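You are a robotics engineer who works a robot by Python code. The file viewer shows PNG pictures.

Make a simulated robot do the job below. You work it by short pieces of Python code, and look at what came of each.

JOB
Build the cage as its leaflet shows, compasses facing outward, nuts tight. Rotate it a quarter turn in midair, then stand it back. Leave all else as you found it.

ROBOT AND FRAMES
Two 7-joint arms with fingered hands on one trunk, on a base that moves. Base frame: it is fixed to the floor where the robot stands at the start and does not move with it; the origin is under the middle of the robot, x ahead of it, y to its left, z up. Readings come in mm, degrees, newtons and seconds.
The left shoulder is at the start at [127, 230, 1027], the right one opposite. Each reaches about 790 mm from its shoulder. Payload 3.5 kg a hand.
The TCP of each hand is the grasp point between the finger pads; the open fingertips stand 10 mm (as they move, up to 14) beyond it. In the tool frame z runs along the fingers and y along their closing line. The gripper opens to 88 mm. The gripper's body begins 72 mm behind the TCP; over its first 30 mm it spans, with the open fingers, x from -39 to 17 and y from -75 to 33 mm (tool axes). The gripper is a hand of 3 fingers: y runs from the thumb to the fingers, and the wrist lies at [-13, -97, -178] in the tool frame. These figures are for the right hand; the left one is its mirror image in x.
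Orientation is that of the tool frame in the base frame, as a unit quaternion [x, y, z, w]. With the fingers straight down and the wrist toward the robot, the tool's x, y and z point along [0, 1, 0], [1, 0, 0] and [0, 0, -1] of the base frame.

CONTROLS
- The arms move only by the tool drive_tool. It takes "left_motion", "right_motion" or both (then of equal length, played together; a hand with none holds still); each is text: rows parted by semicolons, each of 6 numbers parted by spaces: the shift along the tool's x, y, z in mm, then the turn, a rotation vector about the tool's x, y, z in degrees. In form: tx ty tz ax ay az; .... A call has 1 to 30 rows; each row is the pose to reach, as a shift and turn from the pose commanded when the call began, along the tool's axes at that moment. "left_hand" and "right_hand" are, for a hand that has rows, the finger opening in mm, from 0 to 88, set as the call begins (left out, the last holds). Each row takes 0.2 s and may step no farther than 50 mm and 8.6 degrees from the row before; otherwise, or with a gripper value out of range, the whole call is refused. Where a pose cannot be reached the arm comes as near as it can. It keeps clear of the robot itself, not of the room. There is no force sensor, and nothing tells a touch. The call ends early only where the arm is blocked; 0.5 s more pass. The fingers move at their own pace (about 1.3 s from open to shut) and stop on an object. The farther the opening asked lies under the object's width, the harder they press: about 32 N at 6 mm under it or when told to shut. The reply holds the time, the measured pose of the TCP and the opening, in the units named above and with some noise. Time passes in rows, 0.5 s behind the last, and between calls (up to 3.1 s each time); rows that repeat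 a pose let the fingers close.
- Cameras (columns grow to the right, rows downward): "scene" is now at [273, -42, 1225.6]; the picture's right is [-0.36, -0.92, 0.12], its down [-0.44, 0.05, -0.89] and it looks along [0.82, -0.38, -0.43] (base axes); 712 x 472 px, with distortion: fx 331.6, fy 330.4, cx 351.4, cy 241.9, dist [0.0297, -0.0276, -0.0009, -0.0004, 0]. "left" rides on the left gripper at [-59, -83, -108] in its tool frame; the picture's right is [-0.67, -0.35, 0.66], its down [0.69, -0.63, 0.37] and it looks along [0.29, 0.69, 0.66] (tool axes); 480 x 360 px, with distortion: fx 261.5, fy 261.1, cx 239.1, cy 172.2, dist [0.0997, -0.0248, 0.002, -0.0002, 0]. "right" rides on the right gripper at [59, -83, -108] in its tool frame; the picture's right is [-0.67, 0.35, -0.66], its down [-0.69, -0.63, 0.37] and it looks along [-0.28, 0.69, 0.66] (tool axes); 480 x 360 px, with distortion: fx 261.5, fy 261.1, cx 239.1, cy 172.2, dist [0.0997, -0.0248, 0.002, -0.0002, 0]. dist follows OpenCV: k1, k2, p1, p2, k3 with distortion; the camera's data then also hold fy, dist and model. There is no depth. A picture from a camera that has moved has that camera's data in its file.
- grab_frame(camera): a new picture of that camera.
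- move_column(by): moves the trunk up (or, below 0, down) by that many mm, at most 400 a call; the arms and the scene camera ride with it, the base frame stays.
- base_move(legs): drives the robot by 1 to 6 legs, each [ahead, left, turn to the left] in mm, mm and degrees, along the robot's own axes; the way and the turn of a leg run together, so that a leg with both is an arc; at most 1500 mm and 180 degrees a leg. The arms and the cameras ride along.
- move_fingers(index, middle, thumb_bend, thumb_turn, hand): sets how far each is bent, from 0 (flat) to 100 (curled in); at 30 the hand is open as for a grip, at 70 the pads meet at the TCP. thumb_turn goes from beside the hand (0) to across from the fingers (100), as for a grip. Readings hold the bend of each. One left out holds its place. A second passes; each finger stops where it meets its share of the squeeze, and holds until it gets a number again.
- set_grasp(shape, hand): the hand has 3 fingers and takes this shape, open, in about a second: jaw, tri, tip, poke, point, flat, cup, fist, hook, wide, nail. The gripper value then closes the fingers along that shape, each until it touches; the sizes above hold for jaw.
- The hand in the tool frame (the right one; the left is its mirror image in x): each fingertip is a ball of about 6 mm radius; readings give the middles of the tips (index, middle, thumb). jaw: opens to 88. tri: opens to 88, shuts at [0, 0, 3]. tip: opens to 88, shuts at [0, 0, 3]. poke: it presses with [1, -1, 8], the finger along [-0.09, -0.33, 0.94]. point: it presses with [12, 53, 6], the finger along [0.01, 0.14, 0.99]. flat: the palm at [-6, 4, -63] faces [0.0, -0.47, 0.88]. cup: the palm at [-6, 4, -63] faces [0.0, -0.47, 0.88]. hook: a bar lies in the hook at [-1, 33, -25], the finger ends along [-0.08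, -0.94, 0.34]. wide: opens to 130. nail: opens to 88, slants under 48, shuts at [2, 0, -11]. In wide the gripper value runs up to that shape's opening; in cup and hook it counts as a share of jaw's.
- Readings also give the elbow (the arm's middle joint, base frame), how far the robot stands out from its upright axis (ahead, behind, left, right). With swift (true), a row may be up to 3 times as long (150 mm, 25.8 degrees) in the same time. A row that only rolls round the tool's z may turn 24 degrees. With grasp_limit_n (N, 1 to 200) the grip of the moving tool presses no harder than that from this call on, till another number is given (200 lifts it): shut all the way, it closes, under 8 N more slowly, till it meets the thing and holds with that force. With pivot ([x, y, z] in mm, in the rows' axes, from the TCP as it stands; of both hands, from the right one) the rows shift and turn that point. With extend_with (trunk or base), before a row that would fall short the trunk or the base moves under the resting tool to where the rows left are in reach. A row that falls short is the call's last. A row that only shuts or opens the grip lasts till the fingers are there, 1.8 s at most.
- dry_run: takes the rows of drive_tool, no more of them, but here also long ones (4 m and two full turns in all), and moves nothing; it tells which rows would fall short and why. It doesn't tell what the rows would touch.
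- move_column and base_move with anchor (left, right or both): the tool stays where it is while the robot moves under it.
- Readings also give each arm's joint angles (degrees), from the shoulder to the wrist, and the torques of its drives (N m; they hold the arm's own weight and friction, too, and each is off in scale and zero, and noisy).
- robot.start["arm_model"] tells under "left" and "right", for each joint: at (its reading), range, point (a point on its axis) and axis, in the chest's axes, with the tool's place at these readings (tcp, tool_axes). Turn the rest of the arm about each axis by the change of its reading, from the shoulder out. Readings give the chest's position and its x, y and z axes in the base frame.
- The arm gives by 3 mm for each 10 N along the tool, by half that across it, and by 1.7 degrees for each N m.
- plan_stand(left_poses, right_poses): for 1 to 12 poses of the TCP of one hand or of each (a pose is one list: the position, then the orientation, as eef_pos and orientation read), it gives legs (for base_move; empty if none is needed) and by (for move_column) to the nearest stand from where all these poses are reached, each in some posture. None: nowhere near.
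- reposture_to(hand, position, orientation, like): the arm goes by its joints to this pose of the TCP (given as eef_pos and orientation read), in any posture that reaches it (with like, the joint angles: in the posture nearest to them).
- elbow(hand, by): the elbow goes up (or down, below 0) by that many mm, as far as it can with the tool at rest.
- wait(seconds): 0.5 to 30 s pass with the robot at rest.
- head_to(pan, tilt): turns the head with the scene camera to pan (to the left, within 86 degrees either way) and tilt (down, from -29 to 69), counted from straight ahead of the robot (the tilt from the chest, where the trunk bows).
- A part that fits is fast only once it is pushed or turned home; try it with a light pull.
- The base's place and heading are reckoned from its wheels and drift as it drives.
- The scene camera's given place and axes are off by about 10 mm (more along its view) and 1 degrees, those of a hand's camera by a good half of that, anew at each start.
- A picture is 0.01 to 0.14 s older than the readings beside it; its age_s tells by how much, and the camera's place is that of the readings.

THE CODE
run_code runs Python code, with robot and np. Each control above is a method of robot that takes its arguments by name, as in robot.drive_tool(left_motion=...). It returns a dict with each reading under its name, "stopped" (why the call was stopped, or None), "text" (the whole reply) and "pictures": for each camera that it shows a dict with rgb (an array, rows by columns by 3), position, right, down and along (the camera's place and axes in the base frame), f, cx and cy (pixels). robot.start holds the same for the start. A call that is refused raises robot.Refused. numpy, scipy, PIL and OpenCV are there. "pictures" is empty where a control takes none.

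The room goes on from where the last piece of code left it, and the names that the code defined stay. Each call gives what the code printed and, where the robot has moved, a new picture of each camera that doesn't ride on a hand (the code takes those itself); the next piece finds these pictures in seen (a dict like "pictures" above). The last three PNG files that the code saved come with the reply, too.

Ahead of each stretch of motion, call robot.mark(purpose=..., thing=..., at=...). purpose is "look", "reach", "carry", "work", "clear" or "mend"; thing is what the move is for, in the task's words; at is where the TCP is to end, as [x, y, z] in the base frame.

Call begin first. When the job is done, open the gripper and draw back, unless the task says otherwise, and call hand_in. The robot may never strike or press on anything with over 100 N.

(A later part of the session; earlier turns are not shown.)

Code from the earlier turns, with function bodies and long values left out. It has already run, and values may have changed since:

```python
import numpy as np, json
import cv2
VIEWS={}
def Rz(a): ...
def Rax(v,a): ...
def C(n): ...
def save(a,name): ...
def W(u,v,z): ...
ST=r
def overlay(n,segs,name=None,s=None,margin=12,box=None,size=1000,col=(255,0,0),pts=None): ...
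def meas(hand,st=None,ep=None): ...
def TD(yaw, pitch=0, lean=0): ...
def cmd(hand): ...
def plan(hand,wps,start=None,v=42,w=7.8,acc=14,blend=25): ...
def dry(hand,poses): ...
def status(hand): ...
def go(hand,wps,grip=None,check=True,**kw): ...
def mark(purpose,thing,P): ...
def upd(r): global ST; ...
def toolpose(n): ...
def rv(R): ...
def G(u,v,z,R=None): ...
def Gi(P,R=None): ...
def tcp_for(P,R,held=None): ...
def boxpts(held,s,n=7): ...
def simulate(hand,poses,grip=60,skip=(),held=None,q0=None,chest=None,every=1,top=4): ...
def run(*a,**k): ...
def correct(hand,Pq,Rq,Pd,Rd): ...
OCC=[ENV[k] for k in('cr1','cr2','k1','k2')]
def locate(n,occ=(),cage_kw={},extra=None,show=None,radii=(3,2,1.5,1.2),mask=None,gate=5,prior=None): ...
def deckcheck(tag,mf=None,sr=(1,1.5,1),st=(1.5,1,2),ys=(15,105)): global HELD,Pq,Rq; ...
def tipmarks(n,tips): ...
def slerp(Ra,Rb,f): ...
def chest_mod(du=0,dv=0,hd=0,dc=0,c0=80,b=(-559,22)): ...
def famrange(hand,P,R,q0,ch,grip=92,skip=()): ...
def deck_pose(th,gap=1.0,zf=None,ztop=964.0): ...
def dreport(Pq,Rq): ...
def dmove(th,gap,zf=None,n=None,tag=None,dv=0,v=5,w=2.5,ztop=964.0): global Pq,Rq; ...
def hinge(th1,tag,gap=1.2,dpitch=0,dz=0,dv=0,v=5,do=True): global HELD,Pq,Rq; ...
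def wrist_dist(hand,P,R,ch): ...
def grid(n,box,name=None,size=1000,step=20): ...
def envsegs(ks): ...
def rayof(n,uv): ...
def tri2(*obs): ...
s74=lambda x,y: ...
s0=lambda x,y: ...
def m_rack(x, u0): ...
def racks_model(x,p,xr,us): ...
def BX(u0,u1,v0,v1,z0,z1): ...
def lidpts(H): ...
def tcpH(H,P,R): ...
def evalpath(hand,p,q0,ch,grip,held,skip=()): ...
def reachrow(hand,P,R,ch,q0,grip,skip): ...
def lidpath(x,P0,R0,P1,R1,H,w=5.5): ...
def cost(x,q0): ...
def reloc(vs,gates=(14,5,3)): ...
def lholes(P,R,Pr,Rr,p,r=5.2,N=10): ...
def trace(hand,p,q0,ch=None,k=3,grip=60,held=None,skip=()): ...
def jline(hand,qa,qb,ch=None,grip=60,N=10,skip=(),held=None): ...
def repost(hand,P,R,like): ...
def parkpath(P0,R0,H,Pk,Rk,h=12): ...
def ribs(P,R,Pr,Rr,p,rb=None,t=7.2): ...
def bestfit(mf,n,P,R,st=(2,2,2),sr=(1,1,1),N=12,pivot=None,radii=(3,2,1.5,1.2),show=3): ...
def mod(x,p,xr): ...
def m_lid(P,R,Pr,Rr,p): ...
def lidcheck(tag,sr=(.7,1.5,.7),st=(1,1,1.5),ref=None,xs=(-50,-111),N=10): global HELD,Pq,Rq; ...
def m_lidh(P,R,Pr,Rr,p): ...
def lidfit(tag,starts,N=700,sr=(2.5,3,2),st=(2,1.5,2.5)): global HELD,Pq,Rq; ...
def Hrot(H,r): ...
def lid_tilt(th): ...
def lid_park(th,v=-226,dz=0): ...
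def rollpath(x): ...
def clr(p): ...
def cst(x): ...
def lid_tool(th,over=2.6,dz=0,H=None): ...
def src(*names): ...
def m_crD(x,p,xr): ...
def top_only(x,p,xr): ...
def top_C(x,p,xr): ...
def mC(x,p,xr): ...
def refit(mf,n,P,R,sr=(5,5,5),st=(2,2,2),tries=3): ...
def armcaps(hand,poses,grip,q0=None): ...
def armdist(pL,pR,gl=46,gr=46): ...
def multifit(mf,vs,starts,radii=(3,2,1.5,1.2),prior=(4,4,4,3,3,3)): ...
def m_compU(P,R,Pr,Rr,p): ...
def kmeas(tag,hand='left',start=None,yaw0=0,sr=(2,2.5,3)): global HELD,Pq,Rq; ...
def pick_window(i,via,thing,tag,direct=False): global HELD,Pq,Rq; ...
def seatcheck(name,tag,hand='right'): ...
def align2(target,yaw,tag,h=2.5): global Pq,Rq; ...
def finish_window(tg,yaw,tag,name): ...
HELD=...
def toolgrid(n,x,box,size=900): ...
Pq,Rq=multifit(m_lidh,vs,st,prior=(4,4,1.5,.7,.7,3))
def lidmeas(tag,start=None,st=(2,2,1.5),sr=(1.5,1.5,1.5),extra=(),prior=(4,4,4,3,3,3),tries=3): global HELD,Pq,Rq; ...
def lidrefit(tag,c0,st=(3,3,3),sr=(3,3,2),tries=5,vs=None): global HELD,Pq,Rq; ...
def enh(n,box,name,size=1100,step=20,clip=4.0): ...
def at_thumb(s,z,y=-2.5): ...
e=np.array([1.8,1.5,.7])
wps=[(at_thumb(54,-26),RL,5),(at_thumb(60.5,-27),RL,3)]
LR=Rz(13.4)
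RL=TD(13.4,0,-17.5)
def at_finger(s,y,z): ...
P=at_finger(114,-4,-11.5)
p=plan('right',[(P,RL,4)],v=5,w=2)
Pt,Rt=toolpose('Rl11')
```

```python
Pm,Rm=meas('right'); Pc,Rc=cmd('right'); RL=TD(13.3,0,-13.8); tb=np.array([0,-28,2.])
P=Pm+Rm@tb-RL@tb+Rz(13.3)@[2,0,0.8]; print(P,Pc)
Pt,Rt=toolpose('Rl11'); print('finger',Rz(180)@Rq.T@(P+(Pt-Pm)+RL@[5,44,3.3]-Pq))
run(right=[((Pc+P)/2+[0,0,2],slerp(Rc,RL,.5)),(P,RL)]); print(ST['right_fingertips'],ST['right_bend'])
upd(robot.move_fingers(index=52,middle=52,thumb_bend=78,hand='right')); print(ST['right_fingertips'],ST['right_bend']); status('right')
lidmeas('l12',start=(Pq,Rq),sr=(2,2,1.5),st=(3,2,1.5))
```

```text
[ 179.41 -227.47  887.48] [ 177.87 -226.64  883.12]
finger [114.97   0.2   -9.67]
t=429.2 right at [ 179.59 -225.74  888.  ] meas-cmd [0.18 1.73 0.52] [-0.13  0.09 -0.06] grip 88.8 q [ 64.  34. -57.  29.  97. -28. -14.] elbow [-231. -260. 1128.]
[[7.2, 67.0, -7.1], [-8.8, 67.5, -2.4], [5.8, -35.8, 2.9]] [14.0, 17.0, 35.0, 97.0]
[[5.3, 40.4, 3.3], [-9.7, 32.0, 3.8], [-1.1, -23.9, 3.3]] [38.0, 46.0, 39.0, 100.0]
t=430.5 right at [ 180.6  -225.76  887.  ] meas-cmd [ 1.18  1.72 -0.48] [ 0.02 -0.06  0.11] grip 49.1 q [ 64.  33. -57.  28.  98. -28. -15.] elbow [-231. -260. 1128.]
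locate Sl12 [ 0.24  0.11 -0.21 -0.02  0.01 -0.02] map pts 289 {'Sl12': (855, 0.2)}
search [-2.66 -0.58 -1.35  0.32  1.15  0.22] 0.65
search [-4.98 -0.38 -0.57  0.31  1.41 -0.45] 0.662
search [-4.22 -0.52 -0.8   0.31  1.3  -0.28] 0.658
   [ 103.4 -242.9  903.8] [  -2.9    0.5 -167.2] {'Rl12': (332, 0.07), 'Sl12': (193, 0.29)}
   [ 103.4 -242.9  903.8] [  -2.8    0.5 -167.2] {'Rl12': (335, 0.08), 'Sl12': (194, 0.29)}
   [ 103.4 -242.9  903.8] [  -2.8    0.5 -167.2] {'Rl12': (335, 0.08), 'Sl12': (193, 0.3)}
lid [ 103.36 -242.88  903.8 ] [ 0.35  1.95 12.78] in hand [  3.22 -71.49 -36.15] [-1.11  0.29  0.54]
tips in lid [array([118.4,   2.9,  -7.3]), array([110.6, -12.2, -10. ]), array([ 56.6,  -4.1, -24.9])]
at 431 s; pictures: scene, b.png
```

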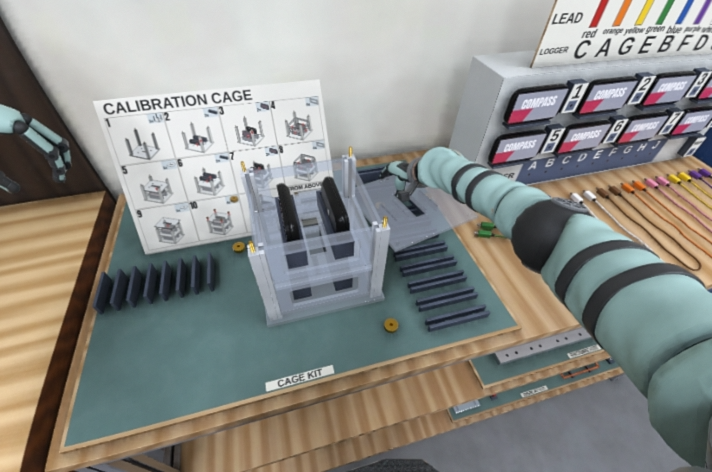

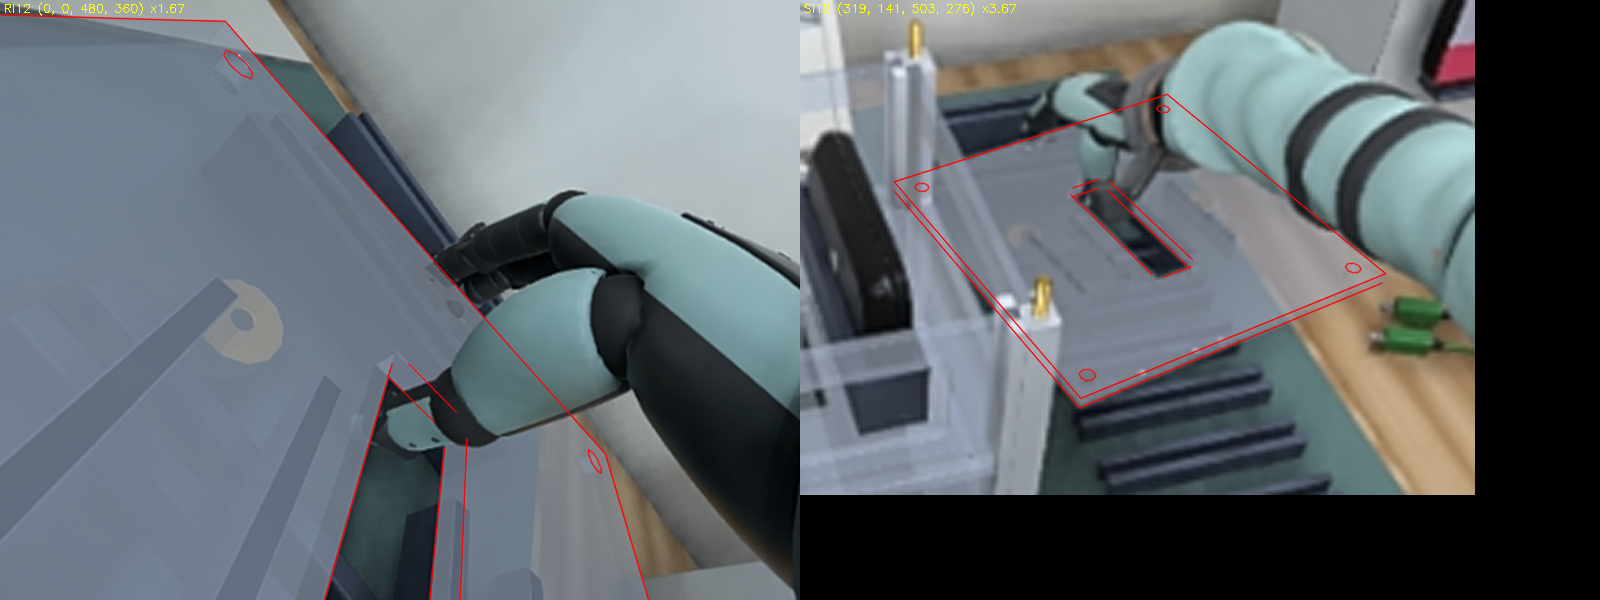

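```python
P0,R0=cmd('right'); mark('carry','lid',P0+[0,0,28])
run(right=[(P0+[0,0,d],R0) for d in(3,9,18,28)]); print(ST['right_fingertips'],ST['right_bend'])
lidmeas('l13',sr=(4,3,2),tries=4)
```

```text
t=431.9 right at [ 179.05 -226.08  916.8 ] meas-cmd [-0.37  1.4   1.32] [-0.22  0.01  0.09] grip 52.0 q [ 65.  39. -61.  39.  91. -30.  -0.] elbow [-231. -290. 1142.]
[[5.8, 43.0, 4.6], [-9.9, 30.3, 2.7], [0.4, -24.1, 5.4]] [36.0, 48.0, 38.0, 100.0]
locate Sl13 [ 0.25  0.1  -0.17 -0.02  0.02 -0.02] map pts 283 {'Sl13': (873, 0.2)}
search [ -1.42   1.19   0.11 -13.96  -5.14  -0.55] 0.568
search [ -1.47   1.49  -0.1  -13.92  -5.14  -0.61] 0.571
search [ -1.09   1.8   -1.06 -13.07  -6.8   -2.61] 0.557
search [-0.05  0.3  -0.67 -9.75 -5.65 -0.79] 0.519
   [ 101.9 -243.9  933.5] [   1.1  -19.2 -167.5] {'Rl13': (222, 0.09), 'Sl13': (190, 0.42)}
   [ 101.8 -243.8  933.6] [   1.1  -19.2 -167.5] {'Rl13': (223, 0.14), 'Sl13': (195, 0.42)}
   [ 102.2 -241.8  933.7] [   4.8  -21.1 -169. ] {'Rl13': (177, 0.19), 'Sl13': (165, 0.37)}
lid [ 101.88 -243.86  933.54] [-13.02  -0.73  11.44] in hand [  4.21 -73.07 -35.98] [ -2.36 -12.96  -1.81]
tips in lid [array([122.4,   7.6,  -8.9]), array([110.1,  -7.8, -13.8]), array([ 57.8,   4.3, -27.6])]
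at 432 s; pictures: scene, b.png
```

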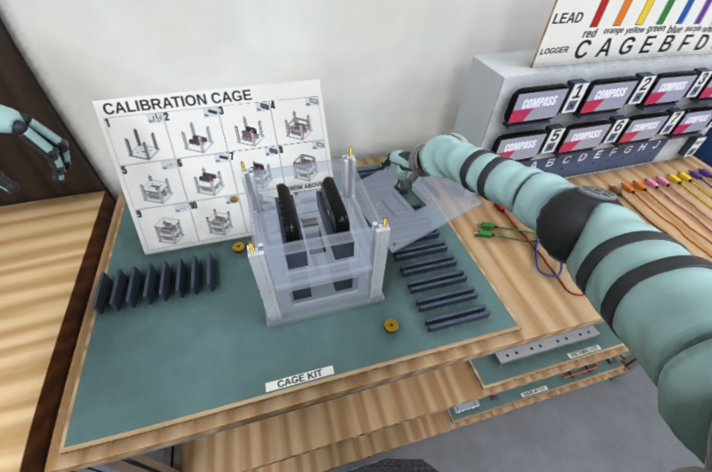

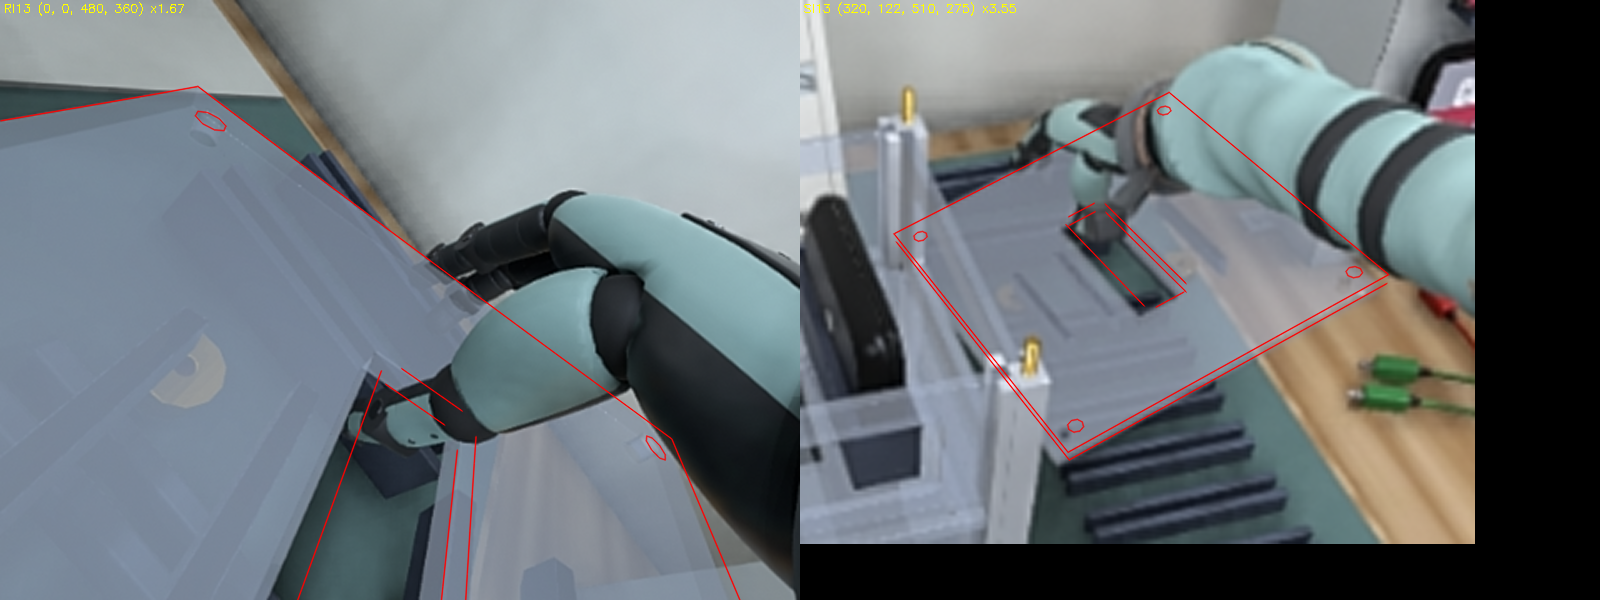

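```python
lidrefit('l13',(Pq+[-1,4,0],Rq),st=(2,3,2),sr=(2,2,2),tries=4); A=(Pq.copy(),Rq.copy())
upd(robot.wait(seconds=2)); print(ST['right_fingertips'],ST['right_bend'])
lidmeas('l14',sr=(2,1.5,1.5),st=(2,2,1.5),tries=3); print('moved',Pq-A[0],rv(Rq@A[1].T))
d=np.abs(VIEWS['Rl14']['rgb'].astype(float)-VIEWS['Rl13']['rgb']); save(np.clip(cv2.resize(d*6,None,fx=1.5,fy=1.5),0,255).astype(np.uint8),'a.png')
```

```text
search [ 0.15 -0.78 -2.9   0.08 -0.66 -1.38] 0.71
search [ 0.71 -0.96 -3.5   0.27 -1.19 -1.26] 0.727
search [ 1.6  -0.77 -3.59  0.01 -1.26 -0.8 ] 0.732
search [ 2.01 -0.97 -4.07  0.   -1.5  -0.79] 0.732
   [ 103.3 -241.   929.6] [   2.8  -19.3 -168.2] {'Rl13': (309, 0.08), 'Sl13': (203, 0.3)}
   [ 103.3 -241.   929.6] [   2.8  -19.3 -168.2] {'Rl13': (309, 0.08), 'Sl13': (202, 0.3)}
   [ 103.3 -241.   929.6] [   2.8  -19.3 -168.2] {'Rl13': (309, 0.08), 'Sl13': (202, 0.3)}
lid [ 103.26 -241.04  929.58] [-13.08  -1.91  10.67] in hand [  6.64 -72.09 -31.65] [ -3.52 -13.35  -1.12]
tips in lid [array([120.3,   6.2,  -7.9]), array([108.1,  -9.4, -12.6]), array([ 55.4,   1.9, -25.4])]
[[5.8, 43.0, 4.6], [-9.9, 30.3, 2.7], [0.4, -24.1, 5.4]] [36.0, 48.0, 38.0, 100.0]
locate Sl14 [ 0.29  0.07 -0.2  -0.02  0.02 -0.02] map pts 276 {'Sl14': (862, 0.19)}
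search [-0.07 -0.21 -0.29  0.17 -0.36 -0.04] 0.736
search [ 0.08  0.01 -0.07  0.12 -0.15 -0.04] 0.734
search [-0.1  -0.07 -0.21  0.1  -0.29 -0.07] 0.738
   [ 103.2 -241.1  929.2] [   2.9  -19.3 -168.2] {'Rl14': (309, 0.08), 'Sl14': (207, 0.33)}
   [ 103.2 -241.1  929.2] [   2.9  -19.3 -168.2] {'Rl14': (309, 0.08), 'Sl14': (207, 0.35)}
   [ 103.2 -241.1  929.2] [   2.9  -19.3 -168.2] {'Rl14': (309, 0.09), 'Sl14': (207, 0.34)}
lid [ 103.23 -241.12  929.2 ] [-13.04  -1.93  10.7 ] in hand [  6.55 -72.12 -31.6 ] [ -3.56 -13.32  -1.16]
tips in lid [array([120.3,   6.2,  -7.9]), array([108.1,  -9.4, -12.6]), array([ 55.4,   1.9, -25.3])]
moved [-0.03 -0.08 -0.38] [ 0.04 -0.01  0.03]
at 434 s; pictures: scene, b.png, a.png
```

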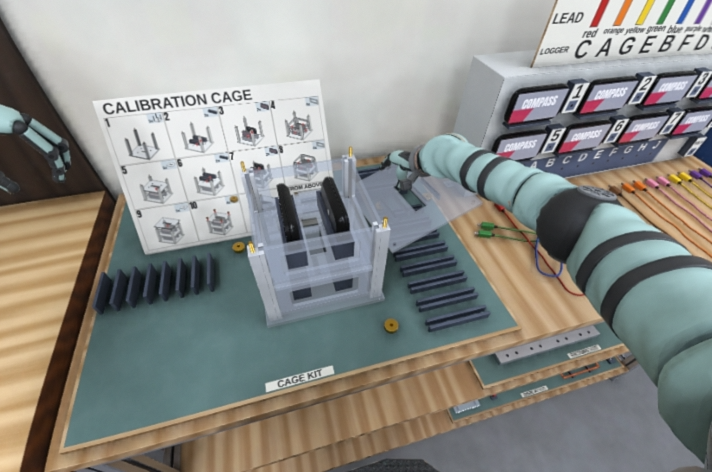

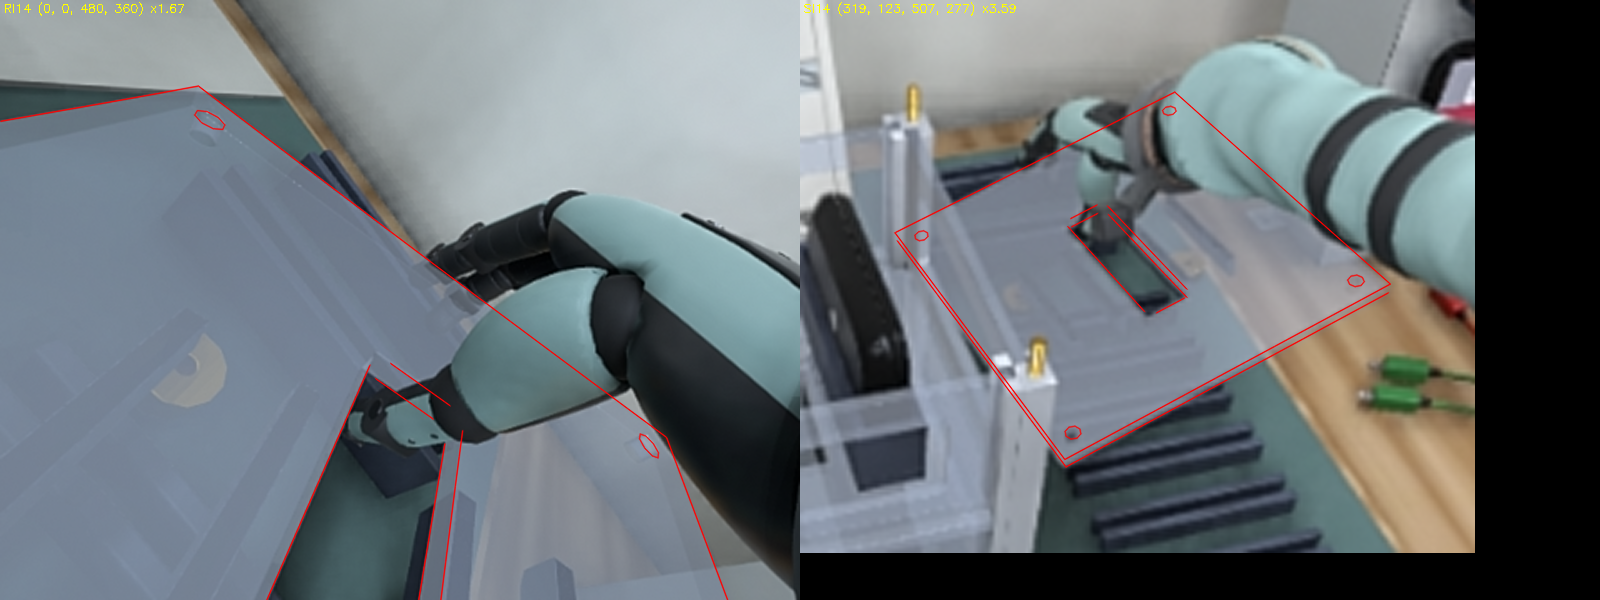

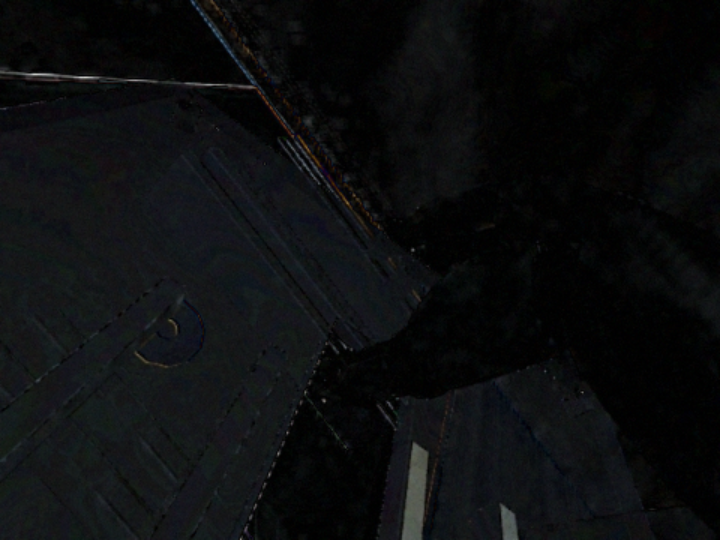

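```python
LB=np.array([222,222,8.]); 
def lid_all(H): return np.concatenate([boxpts(H,LB),boxpts((H[0]+H[1]@[0,0,-12.5],H[1]),(70,118,17))])
P1,R1=tcp_for(np.array([92,-246,975.]),Rz(186))
p=plan('right',[(P1,R1)],v=14,w=3); simulate('right',p,50,skip=('table','racks','rackD'),held=lid_all(HELD)); assert dry('right',p); print(len(p))
mark('carry','lid',P1); run(right=p); print(ST['right_fingertips'],ST['right_bend'])
lidmeas('l15',sr=(3,2,2),st=(2,2,2),tries=3)
```

```text
sim 6 rows, ik err 0.0 q [ 64.  45. -56.  44. 101. -36.   5.] elbow [-241. -317. 1154.] [(25, 'held', 'postBR', 0), (29, 'held', 'deck', 3), (36, 'held', 'base', 0), (36, 'held', 'wR', 0)]
dry right 6 every row is in reach
6
t=435.5 right at [ 169.9  -237.78  960.7 ] meas-cmd [0.7  0.1  0.46] [-0.08  0.11  0.31] grip 52.0 q [ 64.  46. -56.  46. 100. -36.   7.] elbow [-245. -323. 1155.]
[[5.8, 43.0, 4.6], [-9.9, 30.3, 2.7], [-1.0, -24.8, 5.5]] [36.0, 48.0, 38.0, 100.0]
locate Sl15 [ 0.13  0.11 -0.22 -0.02  0.03 -0.01] map pts 276 {'Sl15': (929, 0.19)}
search [-0.13 -1.24  0.77 -1.55 -1.47  0.65] 0.603
search [ 0.74 -1.33 -0.26 -1.29 -1.69  1.03] 0.605
search [-0.34 -0.5   0.41 -1.67 -1.6   0.2 ] 0.606
   [  92.5 -250.9  973.9] [   0.2   -0.4 -172.7] {'Rl15': (293, 0.13), 'Sl15': (259, 0.18)}
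   [  92.2 -251.   973.9] [   0.2   -0.4 -172.7] {'Rl15': (294, 0.12), 'Sl15': (258, 0.2)}
   [  92.5 -250.9  973.9] [   0.2   -0.4 -172.7] {'Rl15': (291, 0.13), 'Sl15': (259, 0.19)}
lid [  92.51 -250.95  973.86] [-0.28 -0.16  7.32] in hand [  4.56 -71.39 -31.27] [ -3.69 -13.31  -2.46]
tips in lid [array([119.5,   5.5,  -7.8]), array([107. ,  -9.8, -12.6]), array([ 53.8,   1.5, -25.6])]
at 435 s; pictures: scene, b.png
```

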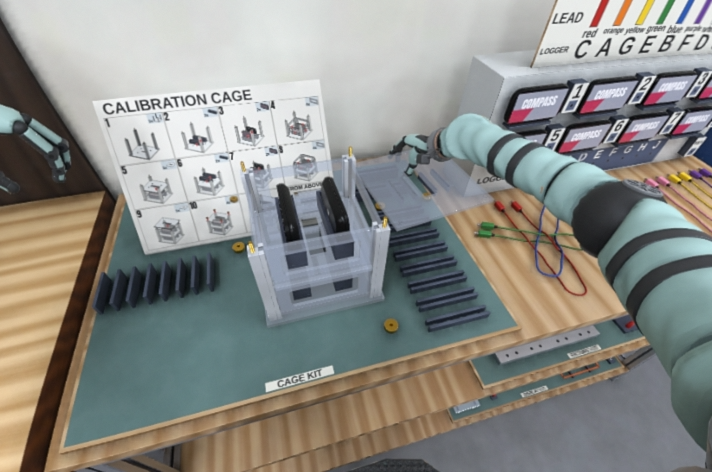

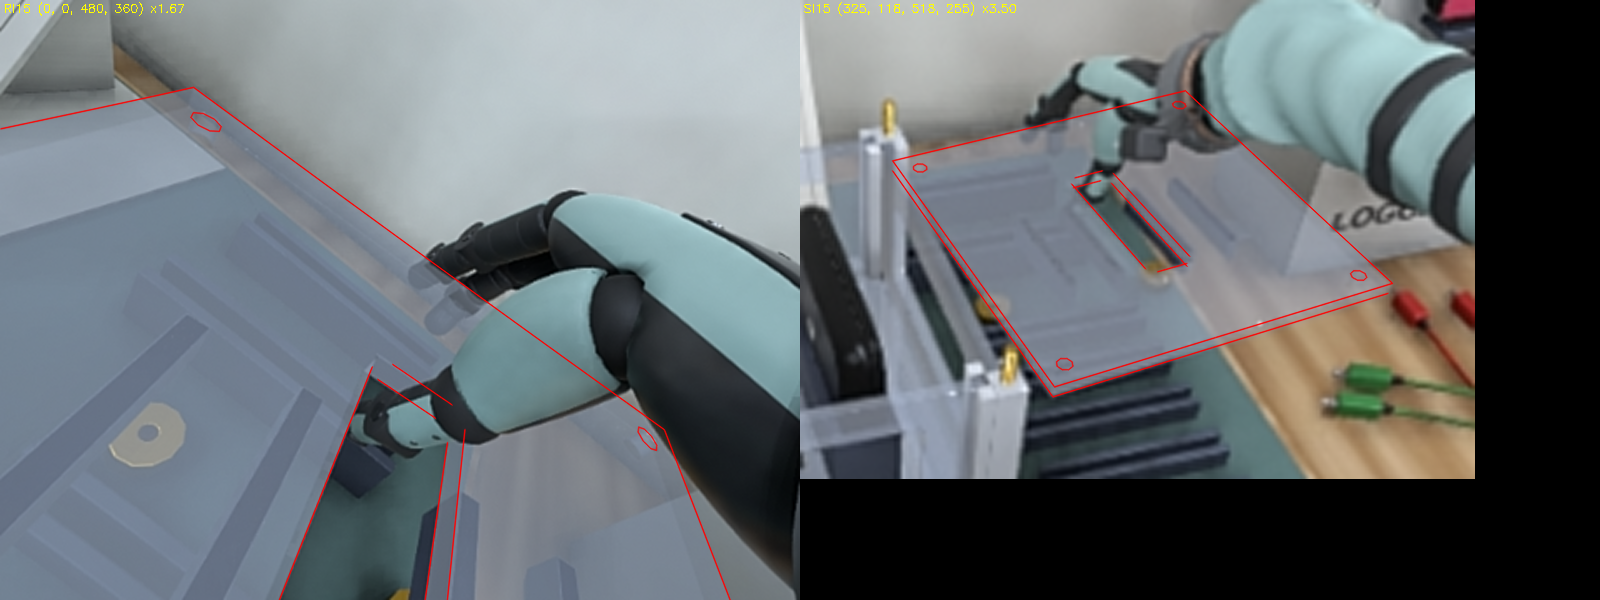

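```python
Ph,Rh=tcp_for(*G(0,0,1093,Rz(180))); Pa,Ra=tcp_for(np.array([60,-243,1112.]),Rz(182)); Pb,Rb=tcp_for(*G(3,-20,1122,Rz(180)))
p=plan('right',[(Pa,Ra),(Pb,Rb),(Ph,Rh,10)],v=26,w=4,acc=6,blend=25); q=simulate('right',p,50,skip=('table','racks','rackD'),held=lid_all(HELD),top=6); print(len(p))
p2=[(Ph-[0,0,d],Rh) for d in(10,20,30)]; simulate('right',p2,50,q0=q); assert dry('right',p+p2); print(min(armdist([cmd('left')],p)))
mark('carry','lid',Ph); run(right=p); print(ST['right_fingertips'],ST['right_bend'])
lidmeas('l16',sr=(3,2,2),st=(2,2,2),tries=3,extra=('left',))
```

```text
sim 21 rows, ik err 0.0 q [ 81.  45. -69.  92.  62. -71. 100.] elbow [-213. -289. 1225.] [(13, 'held', 'studBL', 20), (13, 'held', 'studBR', 20), (14, 'held', 'studFL', 20), (14, 'held', 'studFR', 20), (15, 'held', 'k3', 20), (15, 'held', 'k4', 20)]
21
sim 3 rows, ik err 0.0 q [ 78.  44. -70.  92.  58. -68. 101.] elbow [-214. -288. 1208.] [(4, 'idx1', 'wB2', 2), (4, 'mid1', 'wB2', 1), (16, 'thumb0', 'k3', 2), (19, 'thumb1', 'k4', 0)]
dry right 24 every row is in reach
229
t=440.7 right at [  77.84    2.86 1080.4 ] meas-cmd [0.77 0.04 0.7 ] [0.16 0.14 0.19] grip 52.0 q [ 81.  45. -70.  93.  62. -70. 101.] elbow [-216. -291. 1232.]
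[[6.8, 43.5, 4.5], [-10.4, 30.8, 2.9], [-1.0, -24.8, 5.5]] [36.0, 48.0, 38.0, 100.0]
locate Sl16 [ 0.26  0.1  -0.1  -0.02  0.02 -0.02] map pts 228 {'Sl16': (530, 0.19)}
search [-0.79  0.02 -1.59 -3.52 -0.93 -0.06] 0.668
search [-0.64  0.2  -1.6  -3.38 -0.99 -0.73] 0.67
search [-1.62  0.34 -1.44 -3.46 -1.13 -0.94] 0.665
   [   0.9    0.  1092.1] [ -1.3   5.5 179.6] {'Rl16': (202, 0.21), 'Sl16': (391, 0.24), 'Ll16': (274, 0.21)}
   [   0.9    0.  1092.2] [ -1.3   5.5 179.6] {'Rl16': (201, 0.2), 'Sl16': (392, 0.24), 'Ll16': (275, 0.22)}
   [   0.9    0.  1092.1] [ -1.3   5.5 179.6] {'Rl16': (202, 0.21), 'Sl16': (391, 0.23), 'Ll16': (274, 0.23)}
lid [   0.93    0.02 1092.15] [-3.53 -0.84 -0.31] in hand [  4.3  -73.12 -30.75] [ -4.55 -17.01  -3.09]
tips in lid [array([121.4,   7.9,  -7.8]), array([109. ,  -8.4, -14. ]), array([ 55. ,   3.6, -25.3])]
at 441 s; pictures: scene
```

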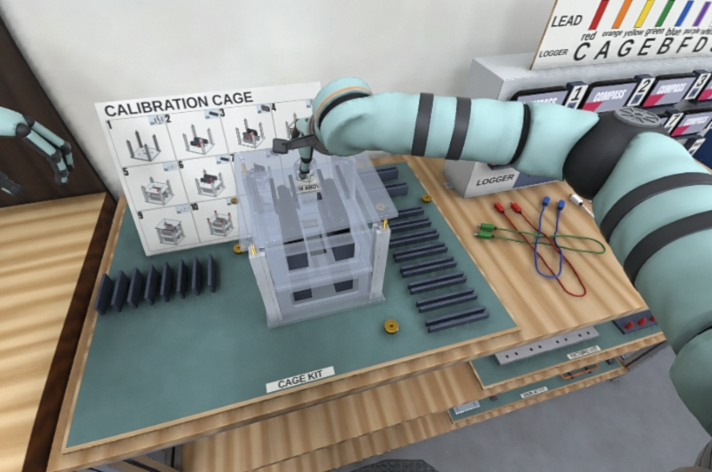

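```python
def studs(): return [(W(*G(a*97.5,b*97.5,1059.5)),W(*G(a*97.5,b*97.5,1080.5))) for a in(1,-1) for b in(1,-1)]
for v,nm in(('Rl16','a.png'),('Sl16','b.png'),('Ll16','c.png')):
    overlay(v,m_lidh(Pq,Rq,Pq,Rq,C(v))+studs(),nm,size=1000,box=(0,0,480,360) if v[0]=='R' else None,margin=20)
```

```text
at 441 s; pictures: a.png, b.png, c.png
```

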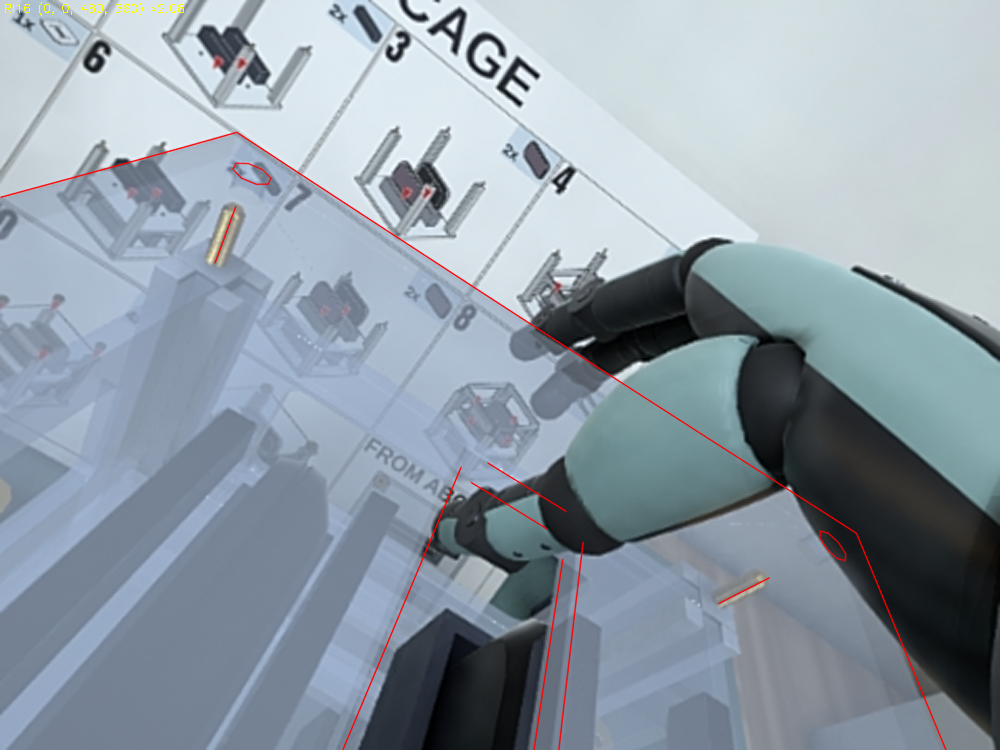

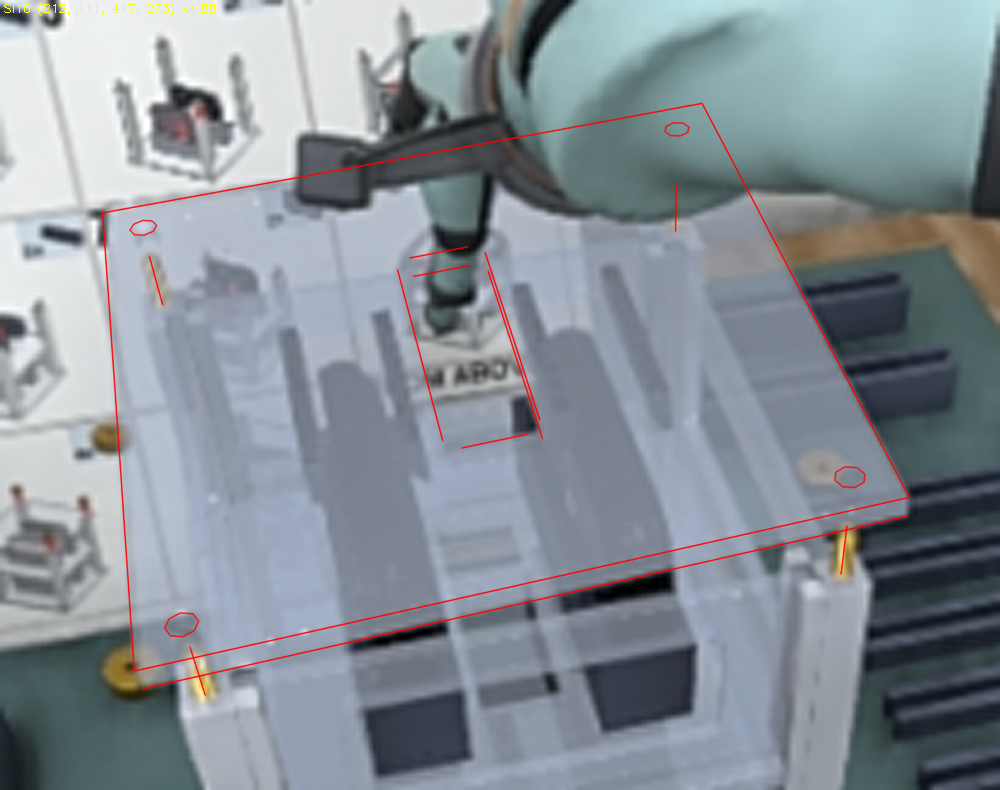

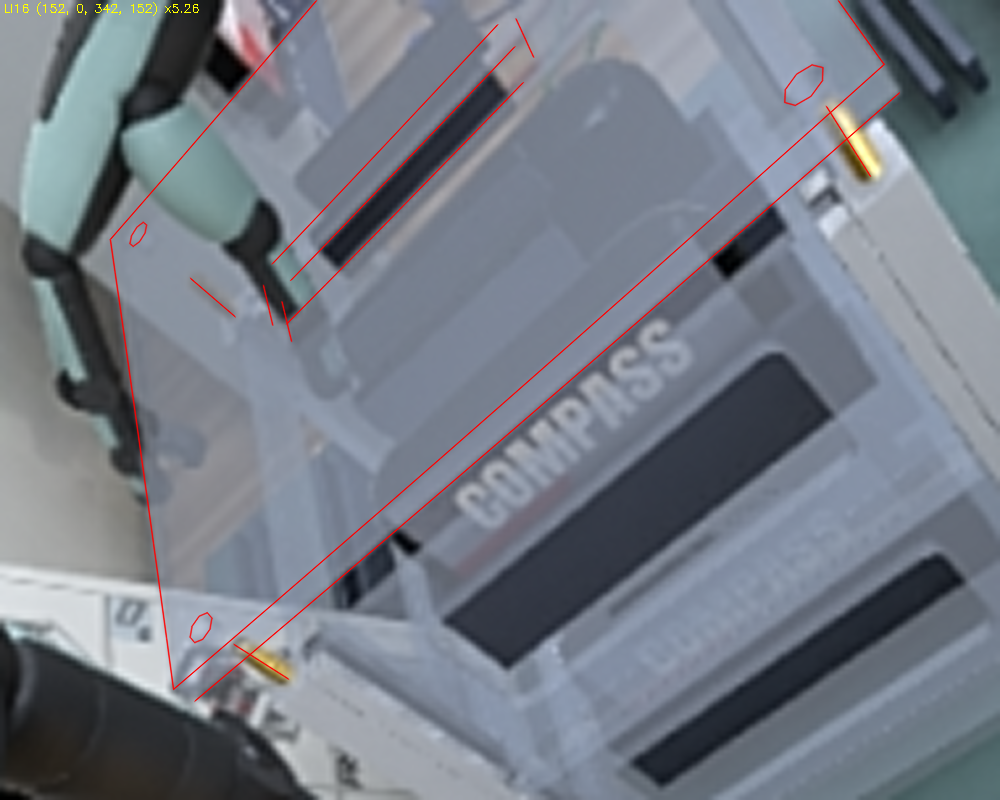

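```python
def lidjoint(tag):
    global Pq,Rq,HELD
    vs=['R'+tag,'S'+tag,'L'+tag]
    locate('L'+tag,OCC,mask=None); Pq,Rq=multifit(m_lidh,vs,[(Pq,Rq)],radii=(2,1.5,1.2)); Pt,Rt=toolpose('R'+tag); HELD=(Rt.T@(Pq-Pt),Rt.T@Rq)
    print('holes (underside) minus studs:',[np.round(Gi(Pq+Rq@[-a*97.5,-b*97.5,-4])-[a*97.5,b*97.5,1081],1) for a in(1,-1) for b in(1,-1)])
lidjoint('l16')
P1,R1=correct('right',Pq,Rq,*G(0,0,1088,Rax([1,0,0],-.5)@Rz(180)))
go('right',[(P1,R1)],v=4,w=1.2,check=False); print(ST['right_fingertips'])
lidmeas('l17',sr=(1.5,1,1),st=(1.5,1.5,1.5),tries=2,extra=('left',)); lidjoint('l17')
for v,nm in(('Rl17','a.png'),('Sl17','b.png'),('Ll17','c.png')):
    overlay(v,m_lidh(Pq,Rq,Pq,Rq,C(v))+studs(),nm,size=900,box=(0,0,480,360) if v[0]=='R' else None,margin=20)
```

```text
locate Ll16 [-0.2   0.08  0.71 -0.01 -0.    0.04] map pts 46 {'Ll16': (657, 0.18)}
   [   0.9    0.1 1092.2] [ -1.4   5.7 179.6] {'Rl16': (182, 0.15), 'Sl16': (391, 0.22), 'Ll16': (277, 0.21)}
holes (underside) minus studs: [array([ 1.6, -0.9,  2.6]), array([ 0.3, -0.5, 14.9]), array([ 1.6,  0.2, -0.5]), array([ 0.4,  0.6, 11.8])]
t=441.5 right at [  76.79    4.19 1075.3 ] meas-cmd [0.87 0.25 0.9 ] [-0.19  0.13 -0.11] grip 52.0 q [ 80.  46. -69.  93.  62. -68. 101.] elbow [-217. -294. 1226.]
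[[6.8, 43.5, 4.5], [-10.4, 30.8, 2.9], [-1.0, -24.8, 5.5]]
locate Sl17 [ 0.25  0.15 -0.17 -0.02  0.02 -0.02] map pts 235 {'Sl17': (525, 0.18)}
search [ 0.6   0.75 -1.04 -0.27 -0.4   0.03] 0.683
search [ 0.44  0.61 -1.   -0.18 -0.37  0.03] 0.682
   [   0.     0.9 1089.3] [ -0.2   1.3 179.6] {'Rl17': (267, 0.19), 'Sl17': (384, 0.24), 'Ll17': (273, 0.3)}
   [   0.     0.9 1089.3] [ -0.2   1.3 179.6] {'Rl17': (266, 0.2), 'Sl17': (385, 0.24), 'Ll17': (273, 0.29)}
   [   0.     0.9 1089.3] [ -0.2   1.3 179.6] {'Rl17': (266, 0.19), 'Sl17': (384, 0.25), 'Ll17': (273, 0.29)}
lid [   0.01    0.87 1089.3 ] [-0.82 -0.15 -0.39] in hand [  4.49 -72.62 -29.58] [ -4.81 -17.17  -3.15]
tips in lid [array([120.6,   7.5,  -7.4]), array([108.2,  -8.9, -13.6]), array([ 54.2,   3.2, -24.6])]
locate Ll17 [-0.15  0.14  0.59 -0.01 -0.    0.04] map pts 50 {'Ll17': (648, 0.18)}
   [   0.1    0.9 1089.2] [ -0.3   1.3 179.6] {'Rl17': (266, 0.19), 'Sl17': (383, 0.21), 'Ll17': (275, 0.2)}
holes (underside) minus studs: [array([0.7, 0.2, 3.1]), array([-0.5,  0.2,  6. ]), array([0.7, 1.4, 2.5]), array([-0.5,  1.4,  5.3])]
at 442 s; pictures: scene, a.png, b.png, c.png
```

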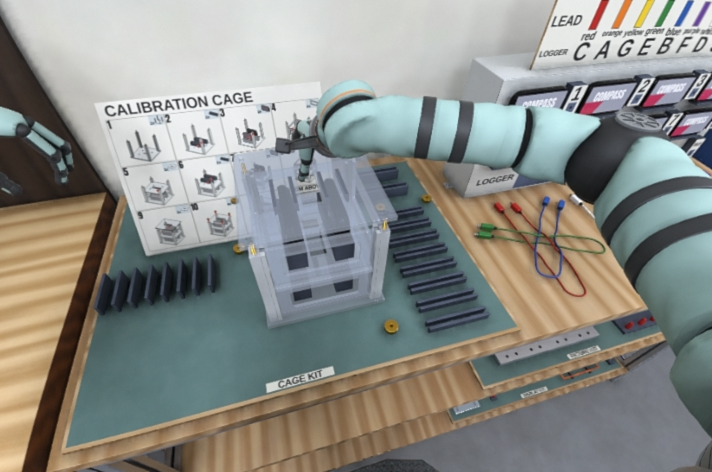

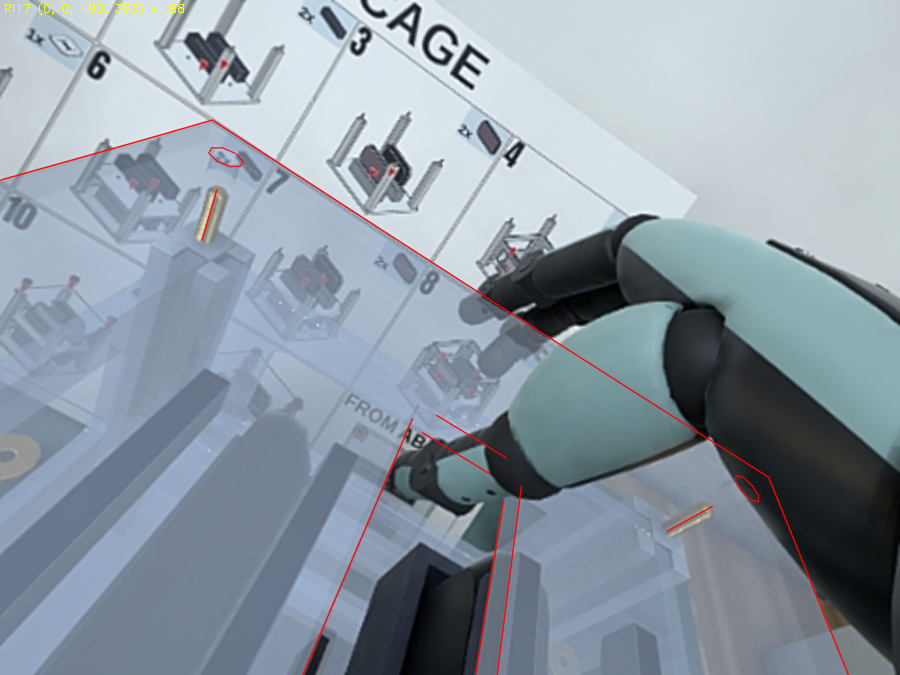

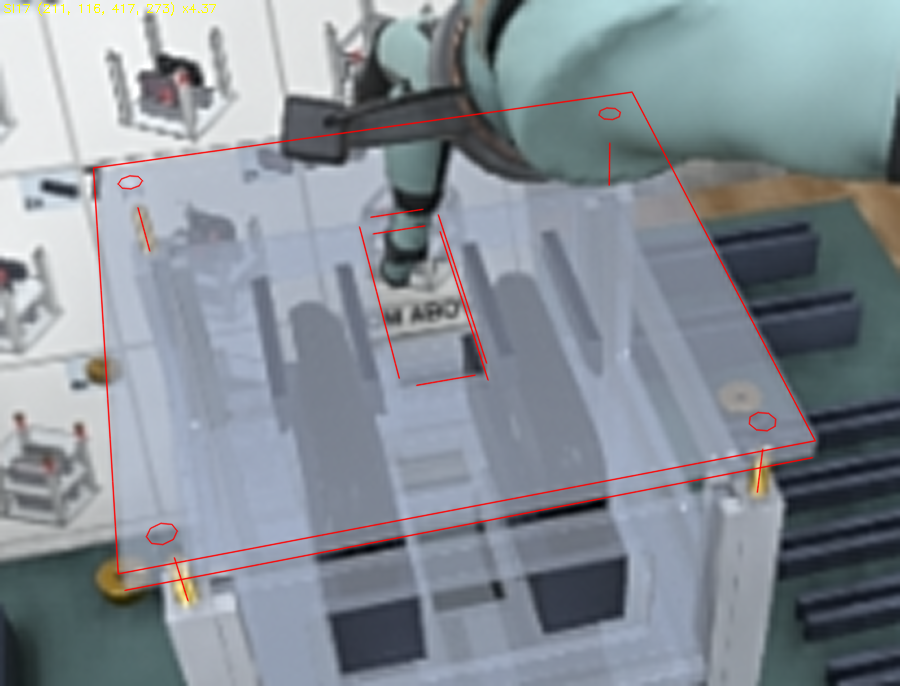

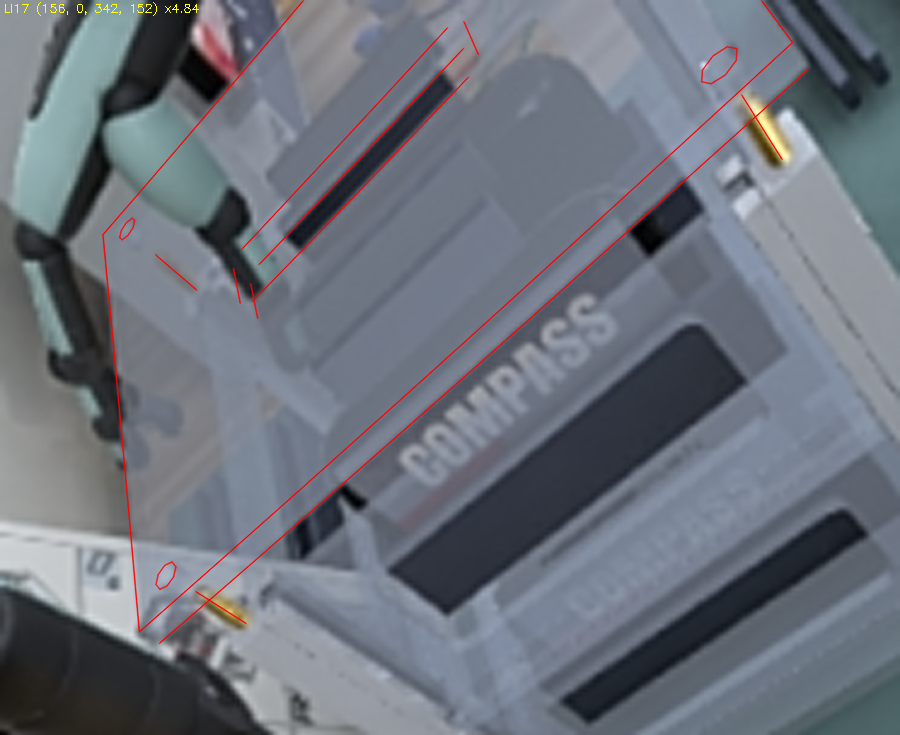

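```python
P1,R1=correct('right',Pq,Rq,*G(0,0,1088,Rz(180))); mark('work','lid',P1-[0,0,25])
go('right',[(P1,R1,3,0),(P1-[0,0,10.5],R1,3)],v=4,w=1.2,check=False); print(ST['right_fingertips'])
lidmeas('l18',sr=(1.5,1.5,1),st=(1.5,1.5,2),tries=3,extra=('left',)); lidjoint('l18')
for v,nm in(('Rl18','a.png'),('Sl18','b.png'),('Ll18','c.png')):
    overlay(v,m_lidh(Pq,Rq,Pq,Rq,C(v)),nm,size=900,box=(0,0,480,360) if v[0]=='R' else None,margin=20)
```

```text
t=443.1 right at [  77.68    4.89 1062.  ] meas-cmd [ 1.92  1.13 -0.43] [-0.07  0.16 -0.07] grip 52.0 q [ 78.  46. -69.  92.  60. -66. 100.] elbow [-221. -296. 1215.]
[[6.8, 43.5, 4.5], [-10.4, 30.8, 2.9], [-1.0, -24.8, 5.5]]
locate Sl18 [ 0.23  0.1  -0.09 -0.02  0.02 -0.02] map pts 231 {'Sl18': (487, 0.18)}
search [ 0.05  0.15 -0.5  -0.46 -0.29  0.01] 0.688
search [-0.29  0.16 -0.82 -0.51 -0.58 -0.09] 0.681
search [ 0.11  0.01 -0.78 -0.43 -0.37  0.09] 0.687
   [  -0.8   -0.7 1077.8] [   0.2   -0.2 -179.8] {'Rl18': (265, 0.18), 'Sl18': (369, 0.29), 'Ll18': (248, 0.31)}
   [  -0.8   -0.7 1077.8] [   0.2   -0.2 -179.8] {'Rl18': (264, 0.19), 'Sl18': (369, 0.29), 'Ll18': (248, 0.31)}
   [  -0.8   -0.7 1077.8] [   0.2   -0.2 -179.8] {'Rl18': (264, 0.19), 'Sl18': (369, 0.29), 'Ll18': (247, 0.31)}
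lid [  -0.8    -0.73 1077.75] [-0.14 -0.14  0.2 ] in hand [  4.42 -72.64 -29.19] [ -5.03 -17.54  -3.24]
tips in lid [array([120.5,   7.6,  -7.4]), array([108.1,  -8.8, -13.7]), array([ 54. ,   3.3, -24.4])]
locate Ll18 [-0.17  0.1   0.7  -0.02 -0.    0.03] map pts 47 {'Ll18': (661, 0.18)}
   [  -0.8   -0.7 1077.7] [   0.2   -0.2 -179.8] {'Rl18': (264, 0.18), 'Sl18': (369, 0.3), 'Ll18': (227, 0.43)}
holes (underside) minus studs: [array([-1.1, -0.4, -7.3]), array([-0.4, -0.4, -6.7]), array([-1.1, -1.1, -7.8]), array([-0.4, -1.1, -7.3])]
at 443 s; pictures: scene, a.png, b.png, c.png
```

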